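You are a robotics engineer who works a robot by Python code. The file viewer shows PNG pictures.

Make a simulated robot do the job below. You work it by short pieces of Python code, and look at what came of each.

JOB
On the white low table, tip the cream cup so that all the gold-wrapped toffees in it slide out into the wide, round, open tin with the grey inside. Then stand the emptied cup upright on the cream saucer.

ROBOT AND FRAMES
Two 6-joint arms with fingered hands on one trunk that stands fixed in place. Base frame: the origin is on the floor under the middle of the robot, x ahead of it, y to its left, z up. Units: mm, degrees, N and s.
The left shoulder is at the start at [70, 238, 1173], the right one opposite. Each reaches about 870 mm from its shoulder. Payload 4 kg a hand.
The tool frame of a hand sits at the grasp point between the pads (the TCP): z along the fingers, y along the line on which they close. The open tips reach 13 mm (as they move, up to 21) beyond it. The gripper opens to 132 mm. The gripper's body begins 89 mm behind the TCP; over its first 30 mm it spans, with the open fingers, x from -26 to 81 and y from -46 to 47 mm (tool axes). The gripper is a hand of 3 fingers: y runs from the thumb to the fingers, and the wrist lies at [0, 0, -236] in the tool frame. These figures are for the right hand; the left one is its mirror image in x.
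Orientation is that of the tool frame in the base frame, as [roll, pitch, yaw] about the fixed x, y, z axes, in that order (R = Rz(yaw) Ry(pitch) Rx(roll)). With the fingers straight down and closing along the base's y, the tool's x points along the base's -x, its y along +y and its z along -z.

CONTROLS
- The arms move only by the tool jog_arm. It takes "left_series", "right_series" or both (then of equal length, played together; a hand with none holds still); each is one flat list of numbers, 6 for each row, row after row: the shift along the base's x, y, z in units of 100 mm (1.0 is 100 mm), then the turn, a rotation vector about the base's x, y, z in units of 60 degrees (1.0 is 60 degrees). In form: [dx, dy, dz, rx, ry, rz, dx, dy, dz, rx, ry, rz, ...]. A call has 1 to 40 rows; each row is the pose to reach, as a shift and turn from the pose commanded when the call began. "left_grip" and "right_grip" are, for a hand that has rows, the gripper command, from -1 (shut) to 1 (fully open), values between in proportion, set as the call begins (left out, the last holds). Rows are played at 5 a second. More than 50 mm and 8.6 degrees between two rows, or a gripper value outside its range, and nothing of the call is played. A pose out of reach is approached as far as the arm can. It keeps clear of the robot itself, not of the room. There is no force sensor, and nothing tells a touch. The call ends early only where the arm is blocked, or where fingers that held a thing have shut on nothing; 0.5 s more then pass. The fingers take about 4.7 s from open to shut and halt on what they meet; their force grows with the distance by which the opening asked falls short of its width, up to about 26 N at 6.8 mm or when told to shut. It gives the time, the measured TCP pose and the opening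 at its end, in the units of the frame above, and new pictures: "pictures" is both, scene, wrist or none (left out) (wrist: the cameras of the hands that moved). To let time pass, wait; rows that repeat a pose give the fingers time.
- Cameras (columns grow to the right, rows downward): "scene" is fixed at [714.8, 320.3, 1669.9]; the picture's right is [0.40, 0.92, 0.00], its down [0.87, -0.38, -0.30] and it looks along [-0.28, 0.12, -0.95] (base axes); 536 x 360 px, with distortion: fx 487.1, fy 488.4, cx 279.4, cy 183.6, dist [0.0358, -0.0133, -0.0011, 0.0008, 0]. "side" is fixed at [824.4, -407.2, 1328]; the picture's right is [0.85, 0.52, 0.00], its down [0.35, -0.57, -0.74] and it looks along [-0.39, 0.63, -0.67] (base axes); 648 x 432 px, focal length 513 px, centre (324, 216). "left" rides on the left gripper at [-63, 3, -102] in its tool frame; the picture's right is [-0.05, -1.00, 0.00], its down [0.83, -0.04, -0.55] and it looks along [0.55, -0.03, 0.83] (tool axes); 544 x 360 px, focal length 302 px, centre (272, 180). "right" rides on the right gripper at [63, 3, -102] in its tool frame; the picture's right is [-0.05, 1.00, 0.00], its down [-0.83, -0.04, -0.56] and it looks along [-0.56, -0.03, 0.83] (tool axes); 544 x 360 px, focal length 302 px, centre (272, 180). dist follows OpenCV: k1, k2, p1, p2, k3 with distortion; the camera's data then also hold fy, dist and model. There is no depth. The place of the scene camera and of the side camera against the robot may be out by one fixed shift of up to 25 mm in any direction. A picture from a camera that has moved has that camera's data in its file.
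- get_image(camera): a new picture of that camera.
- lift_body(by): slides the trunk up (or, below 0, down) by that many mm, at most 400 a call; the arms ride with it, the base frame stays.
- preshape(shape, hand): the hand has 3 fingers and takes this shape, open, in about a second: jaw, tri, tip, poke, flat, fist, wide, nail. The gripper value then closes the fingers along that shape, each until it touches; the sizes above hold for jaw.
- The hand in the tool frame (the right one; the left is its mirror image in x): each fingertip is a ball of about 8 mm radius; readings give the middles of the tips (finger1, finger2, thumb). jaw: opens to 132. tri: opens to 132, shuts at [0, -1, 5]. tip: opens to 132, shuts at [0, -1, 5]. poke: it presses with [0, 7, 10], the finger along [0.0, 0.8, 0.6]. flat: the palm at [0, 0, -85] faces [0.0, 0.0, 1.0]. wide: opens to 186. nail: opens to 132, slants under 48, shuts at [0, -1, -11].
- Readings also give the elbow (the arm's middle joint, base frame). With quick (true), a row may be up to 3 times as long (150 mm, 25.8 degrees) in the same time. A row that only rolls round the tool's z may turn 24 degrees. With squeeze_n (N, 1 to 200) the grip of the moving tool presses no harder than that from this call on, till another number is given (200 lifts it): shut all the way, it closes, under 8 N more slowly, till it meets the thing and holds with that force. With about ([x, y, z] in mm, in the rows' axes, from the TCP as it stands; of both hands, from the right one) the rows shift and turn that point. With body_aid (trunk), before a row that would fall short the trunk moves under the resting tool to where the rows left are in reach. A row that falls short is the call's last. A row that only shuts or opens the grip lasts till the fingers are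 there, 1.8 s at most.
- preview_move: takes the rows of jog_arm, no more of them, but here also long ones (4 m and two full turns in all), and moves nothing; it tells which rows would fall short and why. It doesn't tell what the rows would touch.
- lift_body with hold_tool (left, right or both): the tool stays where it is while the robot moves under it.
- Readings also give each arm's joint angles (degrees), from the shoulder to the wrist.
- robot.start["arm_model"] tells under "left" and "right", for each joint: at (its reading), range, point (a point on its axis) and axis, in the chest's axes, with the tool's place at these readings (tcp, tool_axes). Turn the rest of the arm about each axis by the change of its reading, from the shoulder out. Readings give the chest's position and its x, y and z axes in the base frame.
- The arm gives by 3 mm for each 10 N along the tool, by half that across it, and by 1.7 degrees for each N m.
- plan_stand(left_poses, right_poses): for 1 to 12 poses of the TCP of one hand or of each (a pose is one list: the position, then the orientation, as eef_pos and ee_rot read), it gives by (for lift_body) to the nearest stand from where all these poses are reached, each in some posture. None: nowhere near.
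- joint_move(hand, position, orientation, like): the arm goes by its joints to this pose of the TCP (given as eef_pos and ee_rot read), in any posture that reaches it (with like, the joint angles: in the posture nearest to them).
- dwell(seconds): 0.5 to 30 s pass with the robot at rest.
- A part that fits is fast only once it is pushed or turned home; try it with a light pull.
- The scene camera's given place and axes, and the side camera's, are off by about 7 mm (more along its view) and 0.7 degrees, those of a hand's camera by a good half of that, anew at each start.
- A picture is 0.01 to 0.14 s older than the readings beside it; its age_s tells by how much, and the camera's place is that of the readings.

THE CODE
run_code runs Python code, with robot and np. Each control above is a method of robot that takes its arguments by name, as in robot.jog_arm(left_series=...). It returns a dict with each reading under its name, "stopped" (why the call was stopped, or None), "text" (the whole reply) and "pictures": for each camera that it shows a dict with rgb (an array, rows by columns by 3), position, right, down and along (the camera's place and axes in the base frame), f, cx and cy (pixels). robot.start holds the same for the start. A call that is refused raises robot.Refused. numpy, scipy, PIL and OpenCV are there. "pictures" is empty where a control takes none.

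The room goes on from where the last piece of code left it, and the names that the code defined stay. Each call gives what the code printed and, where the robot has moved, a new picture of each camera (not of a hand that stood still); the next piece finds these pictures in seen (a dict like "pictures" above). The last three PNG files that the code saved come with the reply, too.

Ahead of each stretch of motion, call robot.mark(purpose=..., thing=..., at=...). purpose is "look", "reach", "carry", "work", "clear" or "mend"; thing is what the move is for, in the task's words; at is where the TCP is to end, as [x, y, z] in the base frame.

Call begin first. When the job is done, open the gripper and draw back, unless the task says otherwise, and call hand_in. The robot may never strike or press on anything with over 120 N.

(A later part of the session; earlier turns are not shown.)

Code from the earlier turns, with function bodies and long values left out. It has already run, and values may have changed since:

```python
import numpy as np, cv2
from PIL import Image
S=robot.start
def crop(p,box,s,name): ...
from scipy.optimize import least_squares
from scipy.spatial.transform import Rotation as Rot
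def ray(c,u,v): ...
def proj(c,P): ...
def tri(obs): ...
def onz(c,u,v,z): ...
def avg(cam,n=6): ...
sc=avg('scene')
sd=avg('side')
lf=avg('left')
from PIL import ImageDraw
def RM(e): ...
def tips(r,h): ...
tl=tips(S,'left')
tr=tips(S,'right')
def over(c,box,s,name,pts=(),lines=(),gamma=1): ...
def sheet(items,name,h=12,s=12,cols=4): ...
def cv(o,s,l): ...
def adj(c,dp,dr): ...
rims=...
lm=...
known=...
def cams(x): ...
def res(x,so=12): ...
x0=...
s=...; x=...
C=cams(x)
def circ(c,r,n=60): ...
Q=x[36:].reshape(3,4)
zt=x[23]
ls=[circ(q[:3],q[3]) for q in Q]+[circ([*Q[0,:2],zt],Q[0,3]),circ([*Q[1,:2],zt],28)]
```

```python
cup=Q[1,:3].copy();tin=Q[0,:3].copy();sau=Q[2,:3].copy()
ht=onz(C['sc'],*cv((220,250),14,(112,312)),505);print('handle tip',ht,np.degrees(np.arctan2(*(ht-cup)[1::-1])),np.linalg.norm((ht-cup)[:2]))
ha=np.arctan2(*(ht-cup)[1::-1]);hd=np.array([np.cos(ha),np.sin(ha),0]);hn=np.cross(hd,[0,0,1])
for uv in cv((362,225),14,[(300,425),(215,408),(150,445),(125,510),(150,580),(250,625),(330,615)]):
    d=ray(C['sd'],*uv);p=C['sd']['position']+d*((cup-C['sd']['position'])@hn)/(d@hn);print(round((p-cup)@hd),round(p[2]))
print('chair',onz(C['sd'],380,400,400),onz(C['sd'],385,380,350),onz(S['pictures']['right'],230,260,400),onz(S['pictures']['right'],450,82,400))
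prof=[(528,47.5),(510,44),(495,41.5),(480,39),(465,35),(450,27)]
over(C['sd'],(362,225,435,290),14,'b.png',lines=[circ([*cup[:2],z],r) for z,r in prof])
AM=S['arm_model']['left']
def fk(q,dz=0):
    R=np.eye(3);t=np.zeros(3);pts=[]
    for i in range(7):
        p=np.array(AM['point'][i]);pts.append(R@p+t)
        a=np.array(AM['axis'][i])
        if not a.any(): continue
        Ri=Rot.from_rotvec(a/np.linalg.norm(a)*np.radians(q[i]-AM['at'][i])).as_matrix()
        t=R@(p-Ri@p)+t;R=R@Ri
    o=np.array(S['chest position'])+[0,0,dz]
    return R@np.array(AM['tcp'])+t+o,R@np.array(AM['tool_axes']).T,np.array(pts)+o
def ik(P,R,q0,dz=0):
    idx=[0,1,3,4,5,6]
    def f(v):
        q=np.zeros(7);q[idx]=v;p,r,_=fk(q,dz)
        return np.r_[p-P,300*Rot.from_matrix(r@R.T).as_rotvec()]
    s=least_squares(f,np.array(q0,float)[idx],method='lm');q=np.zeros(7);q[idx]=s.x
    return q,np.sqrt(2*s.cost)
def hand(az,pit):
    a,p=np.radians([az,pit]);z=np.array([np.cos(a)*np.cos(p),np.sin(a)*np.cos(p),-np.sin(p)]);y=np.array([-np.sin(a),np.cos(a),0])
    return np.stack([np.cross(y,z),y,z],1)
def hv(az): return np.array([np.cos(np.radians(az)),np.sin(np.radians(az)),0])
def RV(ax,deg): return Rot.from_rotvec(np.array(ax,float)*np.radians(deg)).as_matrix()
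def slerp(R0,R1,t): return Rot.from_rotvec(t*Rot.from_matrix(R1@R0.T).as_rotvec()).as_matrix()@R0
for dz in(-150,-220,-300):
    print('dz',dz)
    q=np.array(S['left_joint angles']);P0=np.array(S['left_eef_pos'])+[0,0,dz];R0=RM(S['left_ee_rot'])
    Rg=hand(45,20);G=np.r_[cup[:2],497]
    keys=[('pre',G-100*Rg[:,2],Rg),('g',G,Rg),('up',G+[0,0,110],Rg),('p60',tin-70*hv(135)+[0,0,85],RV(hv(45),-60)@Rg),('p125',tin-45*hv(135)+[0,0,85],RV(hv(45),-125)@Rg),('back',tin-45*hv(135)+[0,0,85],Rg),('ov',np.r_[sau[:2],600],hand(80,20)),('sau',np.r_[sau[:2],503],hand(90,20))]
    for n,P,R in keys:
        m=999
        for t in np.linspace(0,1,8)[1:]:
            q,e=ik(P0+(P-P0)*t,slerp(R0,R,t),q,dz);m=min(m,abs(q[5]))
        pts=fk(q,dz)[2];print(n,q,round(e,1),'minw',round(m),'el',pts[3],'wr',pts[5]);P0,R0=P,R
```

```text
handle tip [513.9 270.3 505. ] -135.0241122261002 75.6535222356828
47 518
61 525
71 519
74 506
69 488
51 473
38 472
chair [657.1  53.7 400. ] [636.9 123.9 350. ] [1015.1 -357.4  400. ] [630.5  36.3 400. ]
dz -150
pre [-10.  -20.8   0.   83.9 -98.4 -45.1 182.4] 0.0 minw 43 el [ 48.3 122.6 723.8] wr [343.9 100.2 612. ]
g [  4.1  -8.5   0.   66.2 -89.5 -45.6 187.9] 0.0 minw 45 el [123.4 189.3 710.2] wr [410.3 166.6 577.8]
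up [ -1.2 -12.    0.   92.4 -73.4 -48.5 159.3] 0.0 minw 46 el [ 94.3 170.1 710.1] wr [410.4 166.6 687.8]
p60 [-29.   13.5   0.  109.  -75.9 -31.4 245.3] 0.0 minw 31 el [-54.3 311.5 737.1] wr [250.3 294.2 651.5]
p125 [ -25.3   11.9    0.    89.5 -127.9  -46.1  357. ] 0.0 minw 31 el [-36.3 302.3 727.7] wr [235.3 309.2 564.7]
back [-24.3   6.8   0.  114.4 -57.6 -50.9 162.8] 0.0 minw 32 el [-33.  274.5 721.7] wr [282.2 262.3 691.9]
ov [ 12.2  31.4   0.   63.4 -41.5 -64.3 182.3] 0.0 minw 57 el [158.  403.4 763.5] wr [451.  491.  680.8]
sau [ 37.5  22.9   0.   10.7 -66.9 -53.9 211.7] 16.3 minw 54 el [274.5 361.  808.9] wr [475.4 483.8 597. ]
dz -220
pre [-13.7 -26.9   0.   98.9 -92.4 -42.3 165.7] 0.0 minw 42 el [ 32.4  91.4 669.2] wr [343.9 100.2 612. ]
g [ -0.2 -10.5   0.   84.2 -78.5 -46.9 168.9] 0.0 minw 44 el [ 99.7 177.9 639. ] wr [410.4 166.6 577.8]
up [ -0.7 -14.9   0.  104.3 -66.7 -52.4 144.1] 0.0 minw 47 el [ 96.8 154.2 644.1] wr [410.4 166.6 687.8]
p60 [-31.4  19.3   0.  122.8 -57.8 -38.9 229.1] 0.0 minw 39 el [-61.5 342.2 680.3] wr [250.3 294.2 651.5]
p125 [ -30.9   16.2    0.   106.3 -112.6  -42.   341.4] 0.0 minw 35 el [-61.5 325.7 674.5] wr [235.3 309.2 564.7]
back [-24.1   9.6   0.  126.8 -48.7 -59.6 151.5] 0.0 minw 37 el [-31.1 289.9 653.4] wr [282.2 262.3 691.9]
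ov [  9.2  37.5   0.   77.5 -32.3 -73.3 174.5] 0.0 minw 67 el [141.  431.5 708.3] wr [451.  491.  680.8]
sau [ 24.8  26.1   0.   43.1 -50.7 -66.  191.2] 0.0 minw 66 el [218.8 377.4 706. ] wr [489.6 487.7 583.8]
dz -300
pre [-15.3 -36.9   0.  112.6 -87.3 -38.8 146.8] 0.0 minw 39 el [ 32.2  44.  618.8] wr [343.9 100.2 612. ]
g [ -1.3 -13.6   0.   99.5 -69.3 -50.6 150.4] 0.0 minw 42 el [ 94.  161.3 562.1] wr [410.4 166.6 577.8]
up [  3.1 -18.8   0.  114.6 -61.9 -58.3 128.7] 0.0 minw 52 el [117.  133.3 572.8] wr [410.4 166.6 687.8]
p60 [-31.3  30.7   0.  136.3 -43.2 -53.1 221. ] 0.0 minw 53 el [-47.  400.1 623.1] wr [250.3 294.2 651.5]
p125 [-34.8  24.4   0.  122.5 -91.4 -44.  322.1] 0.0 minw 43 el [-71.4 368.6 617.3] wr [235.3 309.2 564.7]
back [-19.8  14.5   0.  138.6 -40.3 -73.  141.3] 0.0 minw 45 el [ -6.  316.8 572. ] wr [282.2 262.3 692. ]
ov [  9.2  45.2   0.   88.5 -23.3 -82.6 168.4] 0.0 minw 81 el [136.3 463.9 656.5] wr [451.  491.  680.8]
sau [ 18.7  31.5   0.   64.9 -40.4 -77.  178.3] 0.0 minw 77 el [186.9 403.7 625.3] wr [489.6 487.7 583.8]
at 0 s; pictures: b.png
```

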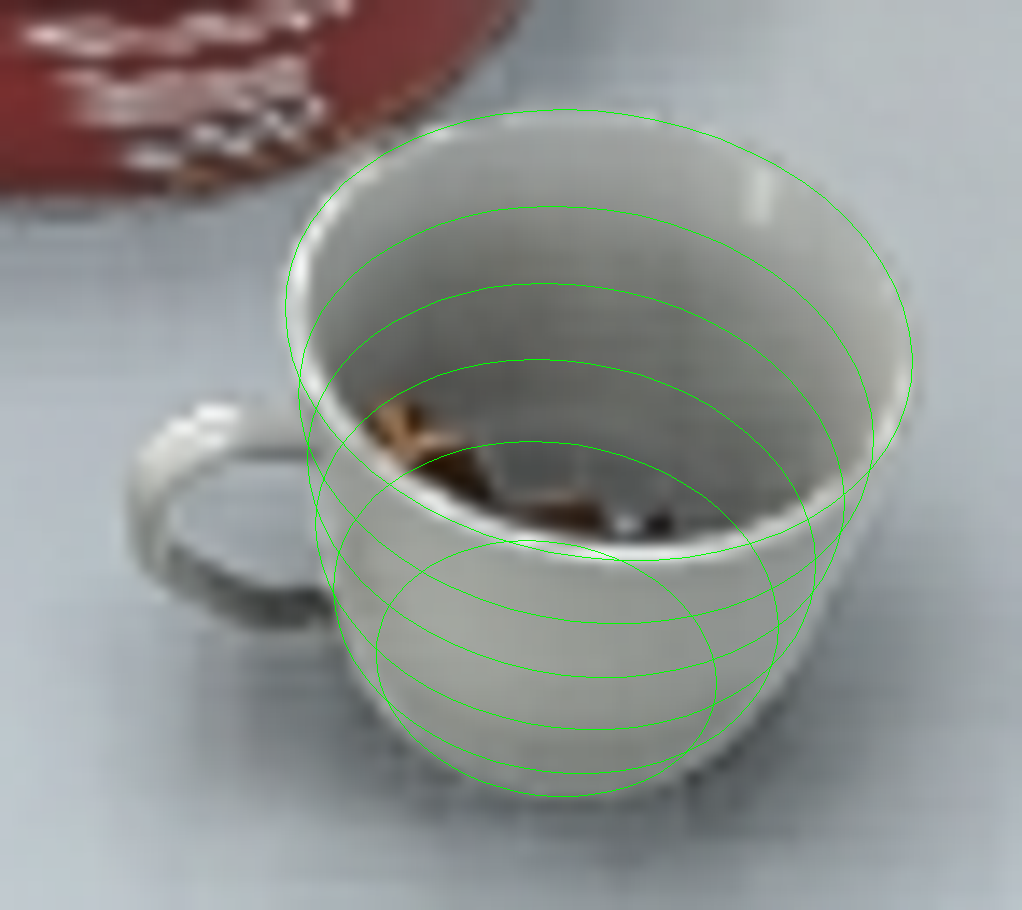

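```python
PIT=30;GZ=495;AZ=40
Rg=hand(AZ,PIT);G=np.r_[cup[:2],GZ]+2*hv(AZ)
def pourpose(th,az,pit,Rg,G,lipz=548,back=25):
    R=hand(az,pit)@RV([0,0,1],-th);D=R@Rg.T
    a=D@[0,0,1];rc=D@(cup-G)
    dn=np.array([0,0,-1.])+a[2]*a;dn/=np.linalg.norm(dn)
    h=np.r_[a[:2],0]/np.linalg.norm(a[:2])
    lip=np.r_[tin[:2],lipz]-back*h
    return lip-(rc+47*dn),R,np.degrees(np.arccos(a[2])),np.degrees(np.arctan2(h[1],h[0]))
for dz in(-150,-190):
  for azs in (55,70):
    print('dz',dz,azs)
    Pp=G-75*hv(35)+[0,0,65];Rp=hand(32,33)
    q,e=ik(Pp,Rp,[0,-10,0,90,100,45,-10],dz);print('pre',q,e,Pp);qp=q.copy()
    P0,R0=Pp,Rp
    keys=[('g',G,Rg),('up',G+[0,0,100],Rg)]
    for th,az,pit,lz in[(70,50,25,585),(100,52,21,555),(125,52,18,548),(148,52,15,548)]:
        P,R,T,ps=pourpose(th,az,pit,Rg,G,lz);keys.append((f'T{T:.0f} ps{ps:.0f} {P}',P,R))
    keys+=[('mid',np.array([470,580,610.]),hand(azs,25)@RV([0,0,1],-50)),('ov',np.r_[sau[:2],560],hand(azs,PIT)),('sau',np.r_[sau[:2],501],hand(azs,PIT)),('out',np.r_[sau[:2],601]-80*hv(azs),hand(azs,PIT))]
    for n,P,R in keys:
        m=999
        for t in np.linspace(0,1,8)[1:]:
            q,e=ik(P0+(P-P0)*t,slerp(R0,R,t),q,dz);m=min(m,abs(q[5]))
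        pts=fk(q,dz)[2];print(n,q,round(e,1),'minw',round(m),'el',pts[3],'wr',pts[5]);P0,R0=P,R
  q0=np.array(S['left_joint angles'])
  for t in np.linspace(0,1,7): p,r,pts=fk(q0+(qp-q0)*t,dz);print('  jm',p,r[:,2])
```

```text
dz -150 55
pre [-14.1 -12.9   0.  105.1 131.6  43.2 -45.5] 8.48195951433451e-13 [507.5 282.  560. ]
g [  1.6  -5.9   0.   76.5 116.1  42.5 -16.5] 0.0 minw 42 el [109.5 203.7 706.4] wr [412.1 193.4 613.2]
up [ -1.   -8.    0.   97.5 128.5  52.3 -37.9] 0.0 minw 44 el [ 95.4 191.7 706.4] wr [412.1 193.5 713.2]
T61 ps162 [480.6 429.4 609.9] [-13.4   6.7   0.  109.2 130.3  59.4  46.1] 0.0 minw 52 el [ 26.2 274.1 707.6] wr [342.9 265.4 709.9]
T88 ps173 [467.1 446.2 599.9] [-15.4   7.9   0.  106.2 123.4  57.2  84.7] 0.0 minw 57 el [ 15.5 280.3 710.1] wr [331.2 272.3 684.7]
T109 ps-176 [449.1 455.5 602. ] [-18.9   9.4   0.  107.1 119.4  56.  114.9] 0.0 minw 56 el [ -3.5 288.7 715.3] wr [310.6 278.4 675.1]
T125 ps-162 [431.4 460.3 604.2] [-22.2   9.9   0.  107.7 114.3  55.  143.2] 0.0 minw 55 el [-21.  291.8 720.6] wr [290.8 280.4 665.5]
mid [-14.3  35.3   0.  100.8 149.9  61.8  42.2] 0.0 minw 56 el [ 35.3 421.6 763.4] wr [347.1 404.5 710. ]
ov [ -3.   42.7   0.   71.3 162.2  40.5  -9.9] 0.0 minw 40 el [ 88.2 453.9 787.8] wr [372.1 542.1 678.2]
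sau [  3.8  35.7   0.   55.5 148.9  30.8  -3.7] 0.0 minw 31 el [118.1 423.4 766.8] wr [372.1 542.1 619.2]
out [-20.6  50.7   0.   97.3 164.8  57.2   0. ] 0.0 minw 35 el [ 27.2 484.4 823.7] wr [326.3 476.6 719.2]
dz -150 70
pre [-14.1 -12.9   0.  105.1 131.6  43.2 -45.5] 8.48195951433451e-13 [507.5 282.  560. ]
g [  1.6  -5.9   0.   76.5 116.1  42.5 -16.5] 0.0 minw 42 el [109.5 203.7 706.4] wr [412.1 193.4 613.2]
up [ -1.   -8.    0.   97.5 128.5  52.3 -37.9] 0.0 minw 44 el [ 95.4 191.7 706.4] wr [412.1 193.5 713.2]
T61 ps162 [480.6 429.4 609.9] [-13.4   6.7   0.  109.2 130.3  59.4  46.1] 0.0 minw 52 el [ 26.2 274.1 707.6] wr [342.9 265.4 709.9]
T88 ps173 [467.1 446.2 599.9] [-15.4   7.9   0.  106.2 123.4  57.2  84.7] 0.0 minw 57 el [ 15.5 280.3 710.1] wr [331.2 272.3 684.7]
T109 ps-176 [449.1 455.5 602. ] [-18.9   9.4   0.  107.1 119.4  56.  114.9] 0.0 minw 56 el [ -3.5 288.7 715.3] wr [310.6 278.4 675.1]
T125 ps-162 [431.4 460.3 604.2] [-22.2   9.9   0.  107.7 114.3  55.  143.2] 0.0 minw 55 el [-21.  291.8 720.6] wr [290.8 280.4 665.5]
mid [ -3.9  25.9   0.   94.6 142.1  73.9  41.9] 0.0 minw 58 el [ 80.9 376.7 734.8] wr [396.7 378.7 710. ]
ov [  6.7  36.1   0.   65.8 154.9  54.1  -6. ] 0.0 minw 54 el [130.9 425.1 770.8] wr [419.5 517.4 678.2]
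sau [ 13.2  30.6   0.   48.6 143.   43.9   2. ] 0.0 minw 44 el [162.9 399.6 762.8] wr [419.5 517.4 619.2]
out [ -4.8  36.5   0.   90.8 156.9  71.1  -6.4] 0.0 minw 49 el [ 79.1 427.1 765.2] wr [392.2 442.3 719.2]
  jm [382.9 403.3 727.3] [ 0.  0. -1.]
  jm [439.5 268.1 713.7] [ 0.2 -0.5 -0.8]
  jm [500.6 189.7 762.2] [ 0.5 -0.8 -0.4]
  jm [558.6 195.7 808.2] [ 0.8 -0.6  0.1]
  jm [592.1 257.2 790.6] [ 1.  -0.2  0.2]
  jm [577.8 307.  693.7] [ 1.   0.3 -0.1]
  jm [507.5 282.  560. ] [ 0.7  0.4 -0.5]
dz -190 55
pre [-14.3 -15.1   0.  112.3 135.   47.5 -53.4] 5.769101596538921e-13 [507.5 282.  560. ]
g [ -0.2  -6.6   0.   85.9 122.1  46.1 -26. ] 0.0 minw 46 el [ 99.7 199.4 665.8] wr [412.1 193.5 613.2]
up [ -0.4  -9.1   0.  104.1 131.4  56.8 -44.7] 0.0 minw 47 el [ 98.7 185.9 667.6] wr [412.1 193.5 713.2]
T61 ps162 [480.6 429.4 609.9] [-12.9   7.9   0.  116.  134.1  64.5  40.3] 0.0 minw 57 el [ 29.2 280.6 668. ] wr [342.9 265.4 709.9]
T88 ps173 [467.1 446.2 599.9] [-15.5   9.2   0.  113.4 128.   61.8  78.3] 0.0 minw 62 el [ 15.1 288.  671.3] wr [331.2 272.3 684.7]
T109 ps-176 [449.1 455.5 602. ] [-19.4  11.1   0.  114.6 124.5  60.3 108.3] 0.0 minw 60 el [ -5.6 298.4 677.6] wr [310.6 278.4 675.1]
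T125 ps-162 [431.4 460.3 604.2] [-23.1  11.9   0.  115.4 119.9  59.  136.3] 0.0 minw 59 el [-24.7 302.6 683.9] wr [290.8 280.4 665.5]
mid [-15.5  41.3   0.  107.4 155.8  67.8  41.5] 0.0 minw 61 el [ 35.2 447.9 744.3] wr [347.1 404.5 710. ]
ov [ -6.6  48.5   0.   79.4 168.9  46.2 -10.5] 0.0 minw 46 el [ 76.1 476.4 770. ] wr [372.1 542.1 678.2]
sau [ -1.1  40.3   0.   66.8 158.6  37.5  -8.8] 0.0 minw 38 el [ 96.  443.7 739.5] wr [372.1 542.1 619.2]
out [-24.8  60.8   0.  103.7 171.6  62.2   5.1] 0.0 minw 42 el [ 32.  516.2 829.9] wr [326.3 476.6 719.2]
dz -190 70
pre [-14.3 -15.1   0.  112.3 135.   47.5 -53.4] 5.769101596538921e-13 [507.5 282.  560. ]
g [ -0.2  -6.6   0.   85.9 122.1  46.1 -26. ] 0.0 minw 46 el [ 99.7 199.4 665.8] wr [412.1 193.5 613.2]
up [ -0.4  -9.1   0.  104.1 131.4  56.8 -44.7] 0.0 minw 47 el [ 98.7 185.9 667.6] wr [412.1 193.5 713.2]
T61 ps162 [480.6 429.4 609.9] [-12.9   7.9   0.  116.  134.1  64.5  40.3] 0.0 minw 57 el [ 29.2 280.6 668. ] wr [342.9 265.4 709.9]
T88 ps173 [467.1 446.2 599.9] [-15.5   9.2   0.  113.4 128.   61.8  78.3] 0.0 minw 62 el [ 15.1 288.  671.3] wr [331.2 272.3 684.7]
T109 ps-176 [449.1 455.5 602. ] [-19.4  11.1   0.  114.6 124.5  60.3 108.3] 0.0 minw 60 el [ -5.6 298.4 677.6] wr [310.6 278.4 675.1]
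T125 ps-162 [431.4 460.3 604.2] [-23.1  11.9   0.  115.4 119.9  59.  136.3] 0.0 minw 59 el [-24.7 302.6 683.9] wr [290.8 280.4 665.5]
mid [ -4.2  29.5   0.  101.3 146.5  79.5  38.5] 0.0 minw 63 el [ 80.3 394.6 704.1] wr [396.7 378.7 710. ]
ov [  4.1  40.3   0.   74.3 160.9  60.1  -8.8] 0.0 minw 60 el [118.3 443.6 742.8] wr [419.5 517.5 678.2]
sau [  8.4  34.2   0.   61.  151.6  51.   -4.1] 0.0 minw 51 el [139.  416.7 726.7] wr [419.5 517.4 619.2]
out [ -5.8  41.5   0.   97.3 162.2  76.8  -7.5] 0.0 minw 55 el [ 76.3 449.  742.8] wr [392.2 442.3 719.2]
  jm [382.9 403.3 687.3] [ 0.  0. -1.]
  jm [438.  257.5 679.8] [ 0.2 -0.6 -0.8]
  jm [496.3 174.5 742.3] [ 0.5 -0.8 -0.3]
  jm [551.8 184.9 802.4] [ 0.8 -0.6  0.2]
  jm [584.5 255.  791.9] [ 1.  -0.1  0.3]
  jm [572.2 309.6 695. ] [ 0.9  0.3 -0. ]
  jm [507.5 282.  560. ] [ 0.7  0.4 -0.5]
at 0 s; pictures: none, as the robot has not moved
```

```python
def EU(R): return Rot.from_matrix(R).as_euler('xyz',degrees=True).tolist()
def show(r):
    for k in('stopped','t','left_eef_pos','left_ee_rot','left_finger_gap','left_fingertips','left_joint angles','chest position'): print(k,r.get(k))
Pp=G-72*hv(37)+[0,0,70];Rp=hand(33,33)
qp,e=ik(Pp+[0,0,150],Rp,[0,-10,0,90,100,45,-10],0);print(qp,e)
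robot.mark(purpose='reach',thing='cream cup',at=G.round().tolist())
try:
    r=robot.joint_move(hand='left',position=(Pp+[0,0,150]).tolist(),orientation=EU(Rp),like=qp.tolist());show(r)
except robot.Refused as ex: print('refused',ex)
```

```text
[-13.1 -13.6   0.  105.  130.7  44.4 -45.3] 2.7773463632958206e-13
refused it found no way there; nothing moved
at 0 s; pictures: scene, side
```

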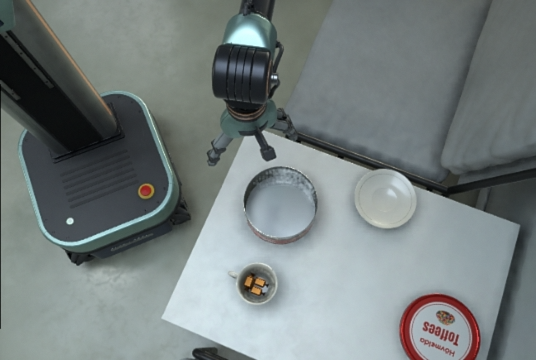

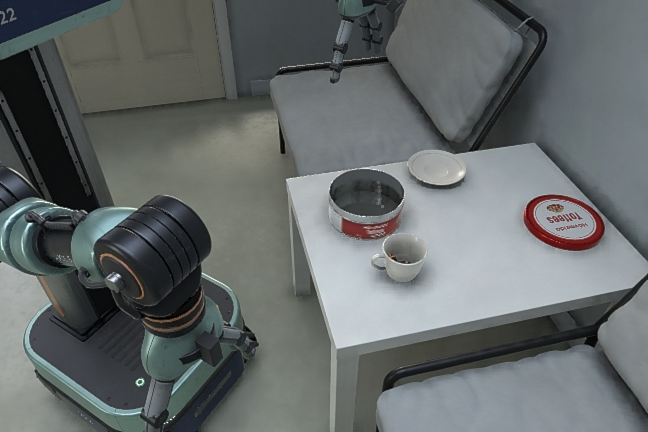

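```python
q0=np.array(S['left_joint angles'])
def dev(q1):
    ts=np.linspace(0,1,30);P=np.array([fk(q0+(q1-q0)*t)[0] for t in ts]);d=P[-1]-P[0]
    s=np.clip((P-P[0])@d/(d@d),0,1)
    return np.linalg.norm(P-P[0]-s[:,None]*d,axis=1).max(),np.linalg.norm(P-P[0]-ts[:,None]*d,axis=1).max(),min(P[0,2],P[-1,2])-P[:,2].min(),np.linalg.norm(np.diff(P,axis=0),axis=1).sum()
for az,pit,b,u in[(33,33,72,70),(20,33,72,70),(10,33,72,70),(20,25,72,70),(10,25,72,70),(15,15,72,90),(20,15,72,110),(25,15,72,130),(10,15,72,130),(20,20,60,110),(15,20,60,100),(30,20,60,120)]:
    P=G-b*hv(30)+[0,0,u+150];q,e=ik(P,hand(az,pit),qp,0);print(az,pit,P,q,np.array(dev(q)))
```

```text
33 33 [506.6 289.  715. ] [-14.  -12.2   0.  106.  132.   44.7 -45.3] [252.1 252.4   0.  692.6]
20 33 [506.6 289.  715. ] [-17.4  -3.6   0.  109.8 151.6  39.7 -59.8] [256.  256.1   0.  707.2]
10 33 [506.6 289.  715. ] [-19.    4.4   0.  111.  167.9  36.7 -70.4] [258.  258.6   0.  718.8]
20 25 [506.6 289.  715. ] [-19.6  -4.6   0.  106.2 137.7  28.2 -47.3] [226.4 227.7   0.  618.3]
10 25 [506.6 289.  715. ] [-21.3   3.4   0.  107.5 157.8  23.8 -61.8] [233.5 233.6   0.  639.8]
15 15 [506.6 289.  735. ] [-22.3  -1.4   0.  104.8 118.1  16.2 -26.5] [177.8 189.2   0.  500.6]
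20 15 [506.6 289.  755. ] [-22.   -5.9   0.  108.1 117.7  21.1 -30.1] [186.5 202.5   0.  529.9]
25 15 [506.6 289.  775. ] [-21.2 -10.7   0.  110.7 115.4  25.4 -32.3] [190.1 213.1   0.  554.6]
10 15 [506.6 289.  775. ] [-24.2   3.3   0.  113.4 145.6  18.1 -50.9] [207.3 219.1   0.  577.8]
20 20 [517. 295. 755.] [-19.5  -4.2   0.  109.9 135.6  27.5 -46.3] [220.  227.    0.  607.3]
15 20 [517. 295. 745.] [-20.3   0.2   0.  108.8 143.   23.8 -49.9] [220.1 224.3   0.  602.9]
30 20 [517. 295. 765.] [-16.8 -12.3   0.  108.8 119.9  33.5 -37.4] [214.4 227.6   0.  605.1]
at 0 s; pictures: none, as the robot has not moved
```

```python
P=np.array([503,283,742.]);R=hand(20,14)
q,e=ik(P,R,qp,0);print(q,dev(q))
try:
    r=robot.joint_move(hand='left',position=P.tolist(),orientation=EU(R),like=q.tolist());show(r)
except robot.Refused as ex: print('refused',ex)
```

```text
[-22.2  -6.9   0.  105.  106.   19.1 -19. ] (np.float64(166.53299460195046), np.float64(185.8841306167908), np.float64(0.0), np.float64(486.42523459078683))
stopped None
t 4.3
left_eef_pos [502.9, 282.7, 742.8]
left_ee_rot [-179.8, 75.9, -159.9]
left_finger_gap 131.8
left_fingertips [[-11.1, 73.1, 4.9], [12.5, 74.0, 5.7], [0.1, -74.0, 4.4]]
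left_joint angles [-22.4, -7.2, 0.0, 105.7, 106.9, 19.1, -20.2]
chest position [2.2, -0.3, 1173.8]
at 4 s; pictures: scene, left, side
```

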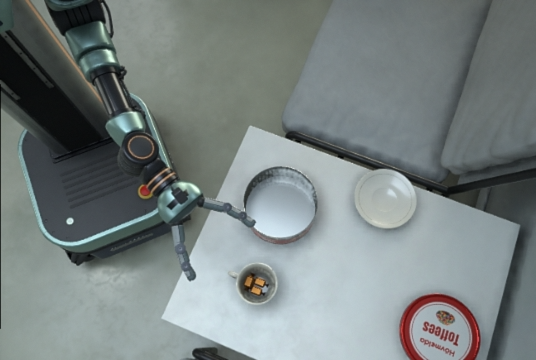

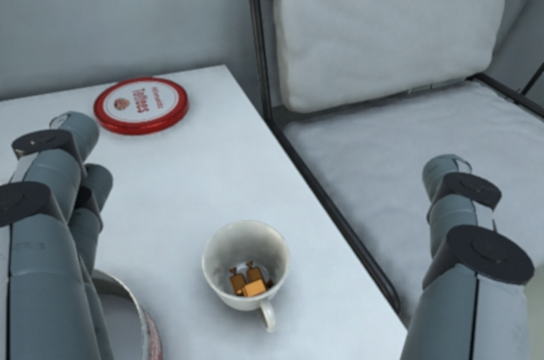

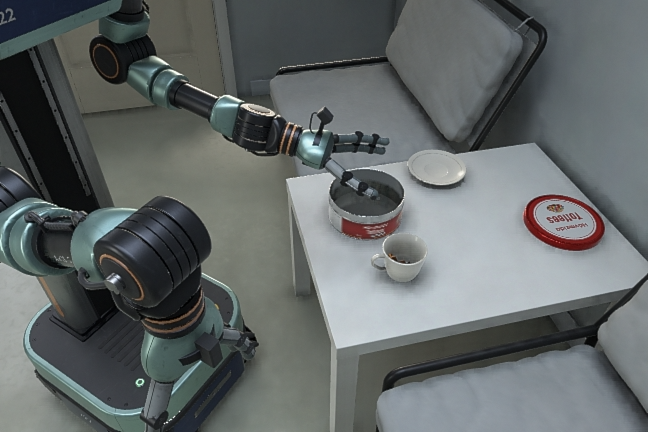

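```python
r1=r;l1=avg('left',3);sc1=avg('scene',3);sd1=avg('side',3)
r=robot.lift_body(by=-150);show(r);r2=r
l2=avg('left',3)
ls=[circ(cup,46.3),circ(tin,90.4),circ([*cup[:2],450],27)]
over(l1,(150,190,350,360),6,'a.png',lines=ls,pts=[ht]);over(l2,(140,100,380,340),5,'b.png',lines=ls,pts=[ht])
```

```text
stopped None
t 6.7
left_eef_pos [503.0, 282.0, 594.4]
left_ee_rot [-179.7, 75.9, -159.9]
left_finger_gap 131.8
left_fingertips [[-11.1, 73.1, 4.9], [12.5, 74.0, 5.7], [0.1, -74.0, 4.4]]
left_joint angles [-22.3, -7.1, 0.0, 105.8, 107.4, 19.1, -20.7]
chest position [1.3, -0.0, 1023.2]
at 7 s; pictures: scene, right, left, side, a.png, b.png
```

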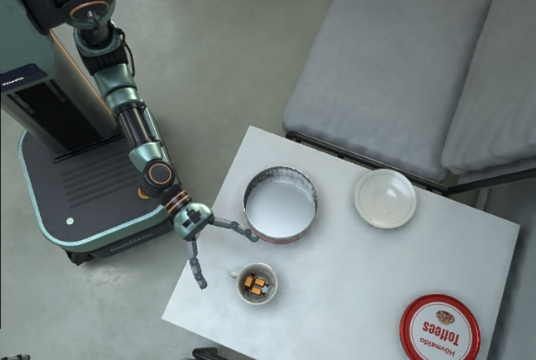

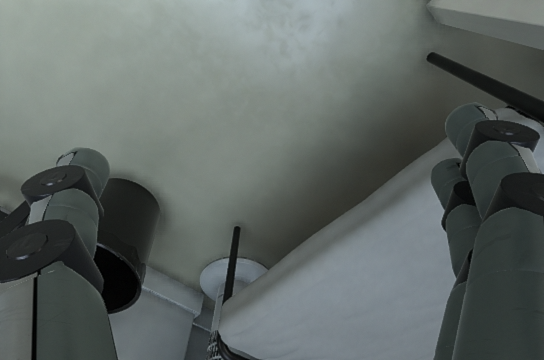

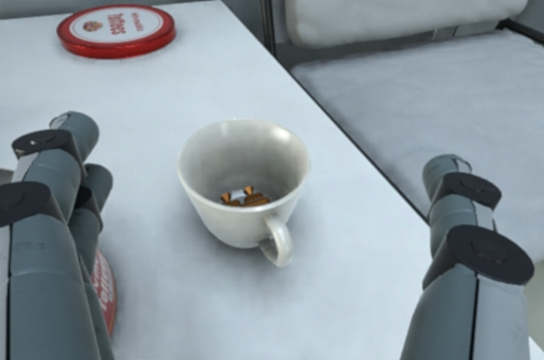

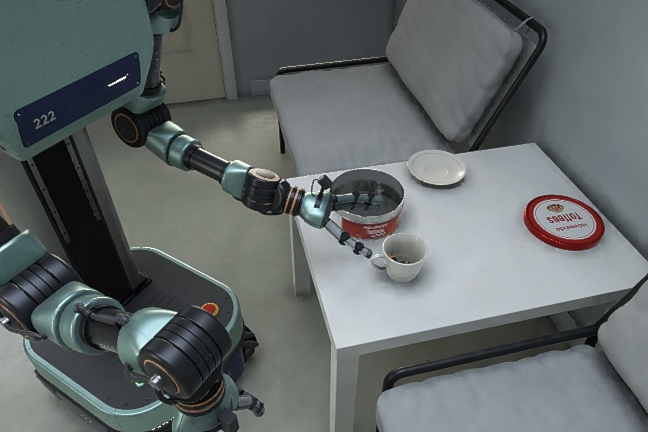

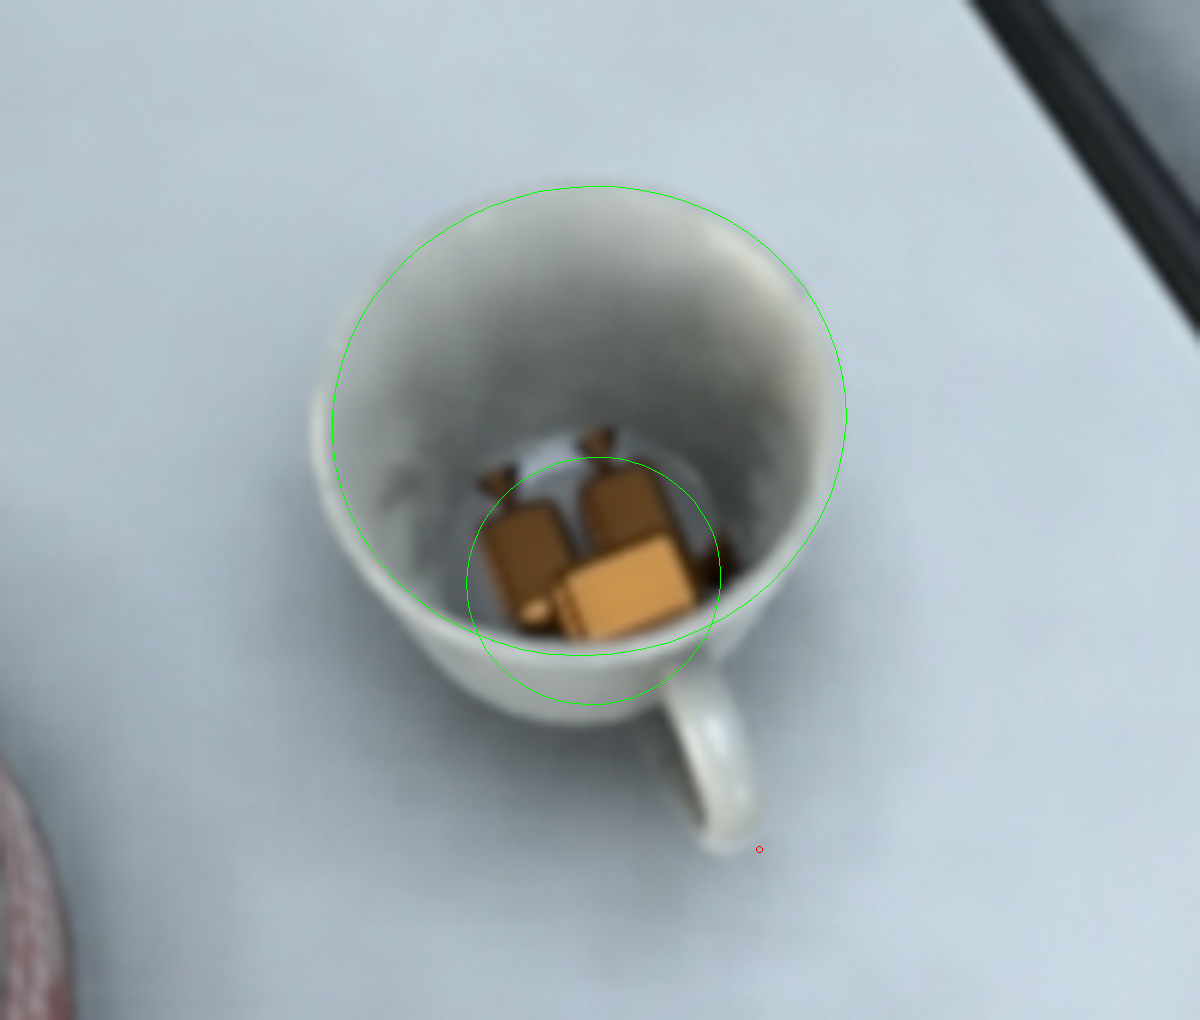

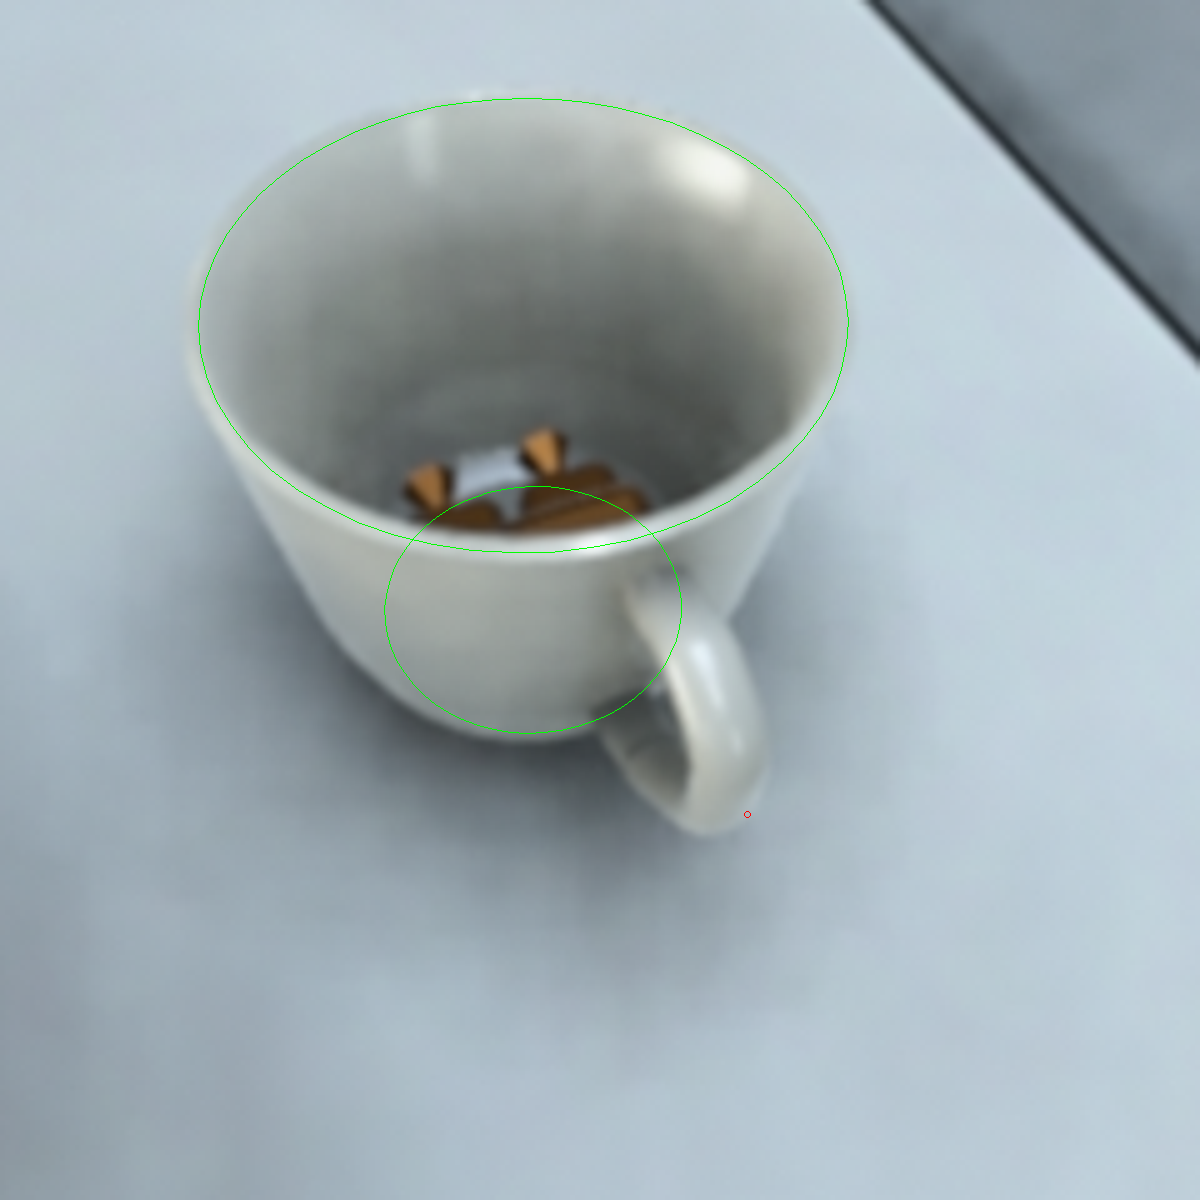

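```python
cup=np.array([566.5,325,528.5]);AZ=41
Rg=hand(AZ,PIT);G=np.r_[cup[:2],493]+1.5*hv(AZ)
cmdP=np.array([503,282.3,593.]);cmdR=hand(20,14)
def ss(t): t=np.clip(t,0,1);return t*t*(3-2*t)
def rows(path):
    return [float(v) for P,R in path for v in np.r_[(P-cmdP)/100,np.degrees(Rot.from_matrix(R@cmdR.T).as_rotvec())/60]]
def steps(path):
    pp=[(cmdP,cmdR)]+list(path)
    return max(np.linalg.norm(b[0]-a[0]) for a,b in zip(pp,pp[1:])),max(np.degrees(Rot.from_matrix(b[1]@a[1].T).magnitude()) for a,b in zip(pp,pp[1:]))
def go(path,**k):
    global cmdP,cmdR
    r=robot.jog_arm(left_series=rows(path),**k);cmdP,cmdR=path[-1][0].copy(),path[-1][1].copy();show(r)
    print('err',np.array(r['left_eef_pos'])-cmdP,np.degrees(Rot.from_matrix(RM(r['left_ee_rot'])@cmdR.T).as_rotvec()));return r
path=[(cmdP+(G-cmdP)*ss(t),slerp(cmdR,Rg,ss(t*1.3))) for t in np.linspace(0,1,13)[1:]]
for P,R in path:
    T=P+np.array(S['left_fingertips'])@R.T
    print(P,np.linalg.norm(T[:,:2]-cup[:2],axis=1),np.linalg.norm(T[:,:2]-tin[:2],axis=1),T[:,2])
print(steps(path));pv=robot.preview_move(left_series=rows(path));print(pv['text'][:400])
robot.mark(purpose='reach',thing='cream cup',at=G.round().tolist())
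r=go(path)
```

```text
[504.3 283.2 591. ] [ 86.1  90.6 114.2] [124.6 122.2 267.9] [600.4 577.4 590. ]
[507.8 285.5 585.6] [ 85.4  90.1 109.5] [124.  121.7 267.7] [594.5 571.6 584.7]
[513.1 289.1 577.4] [ 84.3  89.2 102.7] [123.5 121.2 267.5] [585.7 563.  576.6]
[519.8 293.6 567.1] [82.9 87.9 94.9] [123.2 120.9 267.6] [574.9 552.5 566.4]
[527.3 298.7 555.4] [81.1 86.  87.1] [123.4 121.  268.1] [562.8 540.7 554.5]
[535.3 304.1 543. ] [79.3 83.7 80.5] [124.2 121.7 269. ] [550.1 528.5 541.8]
[543.3 309.6 530.6] [77.4 81.2 75.8] [125.7 123.  270.4] [537.7 516.4 529. ]
[550.9 314.7 518.9] [75.8 78.6 73.4] [127.8 124.7 272.1] [526.  505.1 516.9]
[557.5 319.2 508.6] [74.6 76.4 72.9] [130.3 126.8 273.9] [515.8 494.9 506.3]
[562.8 322.7 500.4] [74.  74.9 73.3] [132.9 128.9 275.4] [507.6 486.7 498.1]
[566.4 325.1 495. ] [73.9 74.2 73.9] [134.8 130.5 276.5] [502.1 481.3 492.7]
[567.6 326.  493. ] [74.  74.  74.2] [135.6 131.1 277. ] [500.2 479.3 490.7]
(np.float64(15.706836128435556), np.float64(4.2618386803118575))
every row is in reach
left fingertips at the last pose, as now bent (base frame): [[527.0, 389.0, 500.0], [518.0, 381.0, 479.0], [619.0, 272.0, 490.0]]
stopped None
t 9.4
left_eef_pos [565.6, 326.1, 492.6]
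left_ee_rot [179.9, 59.8, -139.4]
left_finger_gap 131.8
left_fingertips [[-11.1, 73.1, 4.9], [12.5, 74.0, 5.7], [0.1, -74.0, 4.4]]
left_joint angles [1.4, -6.1, 0.0, 76.8, 115.5, 43.2, -15.9]
chest position [2.5, -0.1, 1022.6]
err [-2.   0.1 -0.4] [-0.1  0.2 -0.3]
at 9 s; pictures: scene, left, side
```

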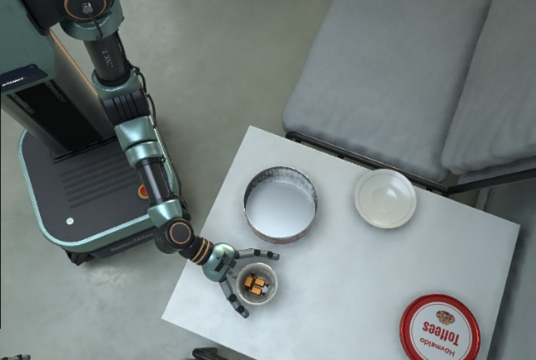

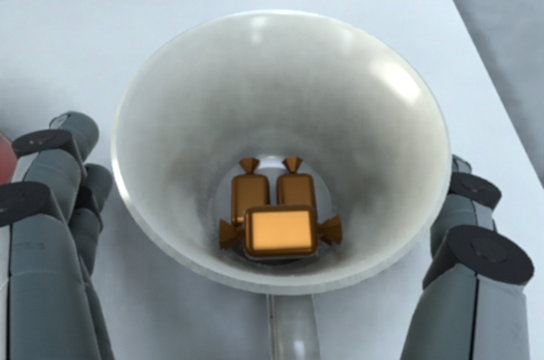

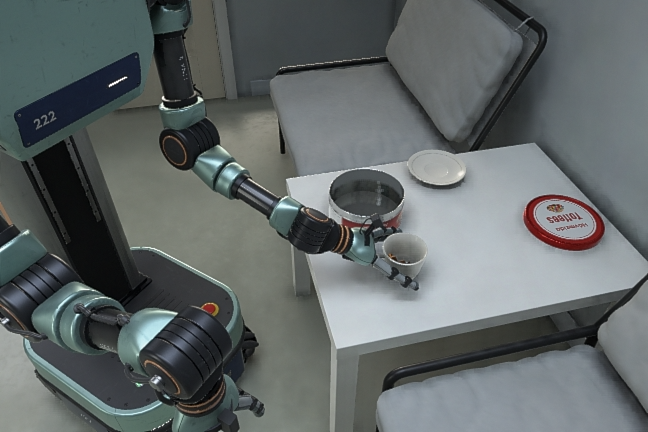

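```python
l3=avg('left',3);r3=r
def fitrim(c,U,x0,rad=None):
    def f(q): return [np.linalg.norm(onz(c,u,v,q[2])[:2]-q[:2])-rad for u,v in U]
    return least_squares(f,x0).x
print(fitrim(l3,[(111,148),(451,150),(280,10),(290,295),(150,242),(410,242)],cup,48))
G2=cmdP+1.5*hv(AZ-90)+1.5*hv(AZ)
r=go([(G2,Rg)]*11,left_grip=-1,squeeze_n=22)
l4=avg('left',3)
```

```text
[566.9 325.6 527.8]
stopped None
t 12.1
left_eef_pos [569.5, 327.3, 492.1]
left_ee_rot [179.6, 59.8, -139.4]
left_finger_gap 77.7
left_fingertips [[-12.3, 44.3, 4.6], [12.1, 43.0, 4.9], [0.1, -51.5, 3.9]]
left_joint angles [1.9, -6.0, 0.0, 76.2, 115.7, 43.2, -15.9]
chest position [2.5, -0.1, 1022.6]
err [-0.2  1.5 -0.9] [ 0.   0.3 -0.1]
at 12 s; pictures: scene, left, side
```

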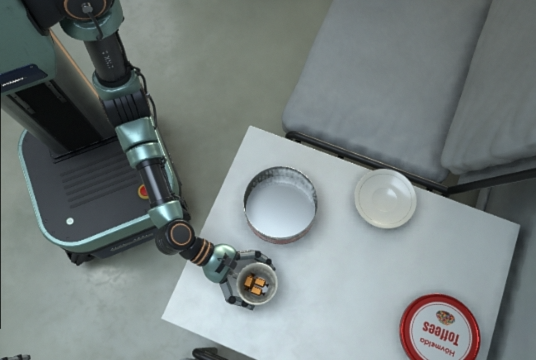

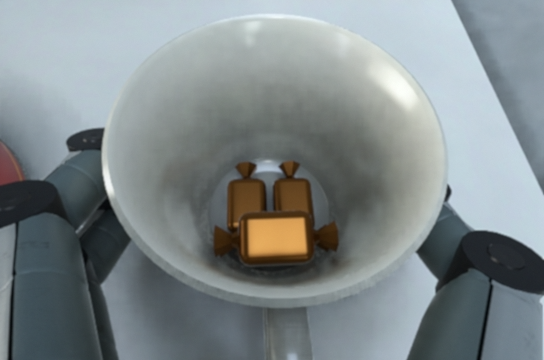

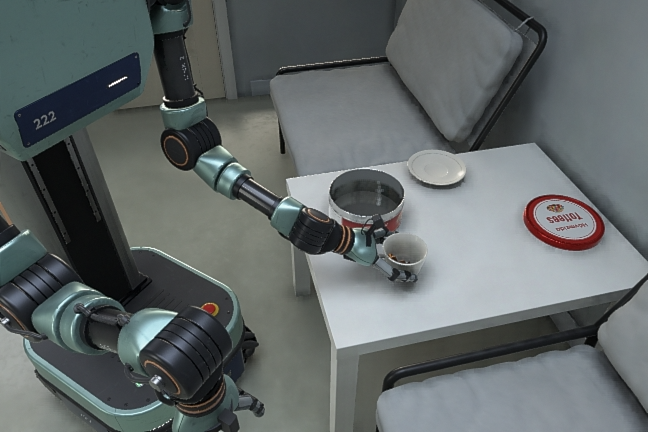

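```python
Gm=np.array(r['left_eef_pos']);Rgm=RM(r['left_ee_rot']);cup=np.array([567.2,324.8,528.])
cupT=np.vstack([(circ([*cup[:2],z],rr,24)-Gm)@Rgm for z,rr in prof])
box=lambda xs,ys,zs:np.array([[a,b,c] for a in xs for b in ys for c in zs],float)
handT=np.vstack([box([-22,22],[54],[5,13]),box([-25,25],[68],[-20,-45]),box([-28,0,28],[-47,0,47],[-89,-138]),box([-85,-55],[-12,18],[-95,-125]),box([-45,45],[-45,45],[-200,-280])])
def clear(P,R):
    o=[]
    for T in(cupT,handT):
        W=P+T@R.T;d=np.linalg.norm(W[:,:2]-tin[:2],axis=1)-90.4
        o.append(np.hypot(d,np.maximum(W[:,2]-tin[2],0)).min())
    return np.array(o)
def pp(th):
    return pourpose(th,np.interp(th,[40,90],[47,52]),np.interp(th,[40,150],[27,17]),Rgm,Gm,np.interp(th,[40,70,100,125,150],[608,572,545,538,538]),np.interp(th,[40,100,150],[38,22,18]))
for th in range(40,161,10):
    P,R,T,ps=pp(th);print(th,P,round(T),round(ps),clear(P,R),ik(P,R,[-15,8,0,106,123,57,th-15],-150)[0])
P1,R1,_,_=pp(45)
def bez(pts,t):
    pts=[np.array(p,float) for p in pts]
    while len(pts)>1: pts=[a+(b-a)*t for a,b in zip(pts,pts[1:])]
    return pts[0]
path=[(bez([cmdP,cmdP+[0,0,75],np.r_[(cmdP[:2]*.7+P1[:2]*.3),P1[2]+5],P1],ss(t)),slerp(cmdR,R1,ss((t-.3)/.7))) for t in np.linspace(0,1,16)[1:]]
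print(steps(path),np.min([clear(*p) for p in path],0))
assert np.min([clear(*p) for p in path])>12
robot.mark(purpose='carry',thing='cream cup',at=P1.round().tolist())
r=go(path)
```

```text
40 [494.2 408.7 605.5] 35 152 [31.1 36. ] [-12.    4.2   0.  108.7 132.2  57.7  11.4]
50 [493.8 415.4 602.4] 44 155 [31.  27.2] [-11.8   4.7   0.  107.3 130.7  57.4  23.8]
60 [491.7 422.4 599.1] 53 159 [29.6 20. ] [-11.9   5.3   0.  106.1 129.1  57.2  36.3]
70 [487.9 429.4 595.4] 62 163 [26.9 14.2] [-12.2   6.    0.  105.1 127.5  57.   48.9]
80 [482.4 436.3 594.1] 70 166 [27.3 12.4] [-12.8   6.6   0.  104.6 126.1  57.1  61.2]
90 [475.5 442.8 591.9] 79 170 [27.8 12.1] [-13.6   7.2   0.  104.3 124.6  57.2  73.6]
100 [467.1 447.6 588.8] 88 174 [28.7 12.5] [-15.1   8.    0.  104.3 123.3  56.4  86. ]
110 [459.8 451.7 590.7] 96 177 [35.5 20. ] [-16.6   8.8   0.  105.1 122.4  56.2  97.5]
120 [451.8 455.2 591.5] 104 -178 [41.3 28. ] [-18.1   9.4   0.  105.7 121.3  56.  109.2]
130 [443.5 458.  592.6] 111 -173 [47.  32.4] [-19.7  10.    0.  106.4 120.   55.7 120.9]
140 [435.4 459.9 594.1] 119 -167 [53.6 24.3] [-21.2  10.3   0.  107.1 118.6  55.5 132.6]
150 [427.8 460.7 594.6] 125 -159 [58.  18.3] [-22.6  10.4   0.  107.6 116.8  55.2 144.4]
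160 [422.7 461.3 594.6] 129 -150 [57.5 16.4] [-23.5  10.7   0.  108.2 116.8  55.3 154.9]
(np.float64(16.03570520163072), np.float64(6.894447703213638)) [30.9 28.3]
stopped None
t 15.6
left_eef_pos [495.0, 412.8, 603.9]
left_ee_rot [-125.2, 39.4, -66.7]
left_finger_gap 73.4
left_fingertips [[-12.3, 44.3, 4.6], [12.1, 43.0, 4.9], [0.4, -47.3, 3.8]]
left_joint angles [-11.8, 4.5, 0.0, 108.4, 131.3, 57.7, 17.4]
chest position [2.3, 0.3, 1022.6]
err [ 0.8  0.8 -0. ] [ 0.2  0.  -0.1]
at 16 s; pictures: scene, left, side
```

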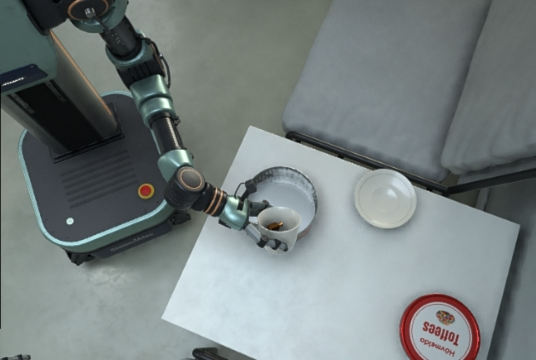

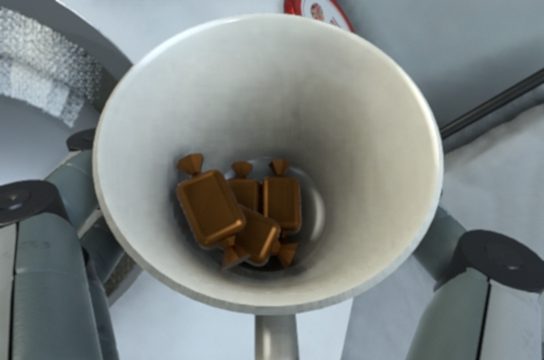

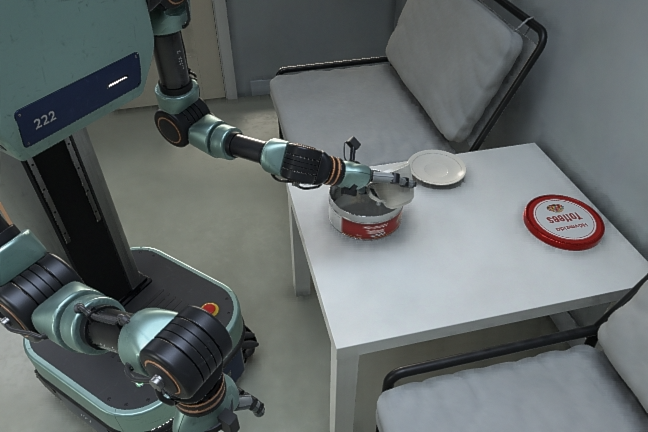

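```python
l5=seen['left'];g=robot.get_image(camera='left');l6=g['pictures']['left'];print(g['text'][:400])
def intool(c,r):
    R=RM(r['left_ee_rot']);d=dict(c);d['position']=(c['position']-np.array(r['left_eef_pos']))@R
    for k in('right','down','along'): d[k]=c[k]@R
    return d
ct=intool(l6,r)
Image.fromarray(np.vstack([l4['rgb'],l6['rgb']])).resize((1088,1440),Image.BICUBIC).save('a.png')
crop(avg('side',3),(300,120,480,260),6,'b.png');crop(avg('scene',3),(200,150,340,270),8,'c.png')
```

```text
taken
at 16 s; pictures: a.png, b.png, c.png
```

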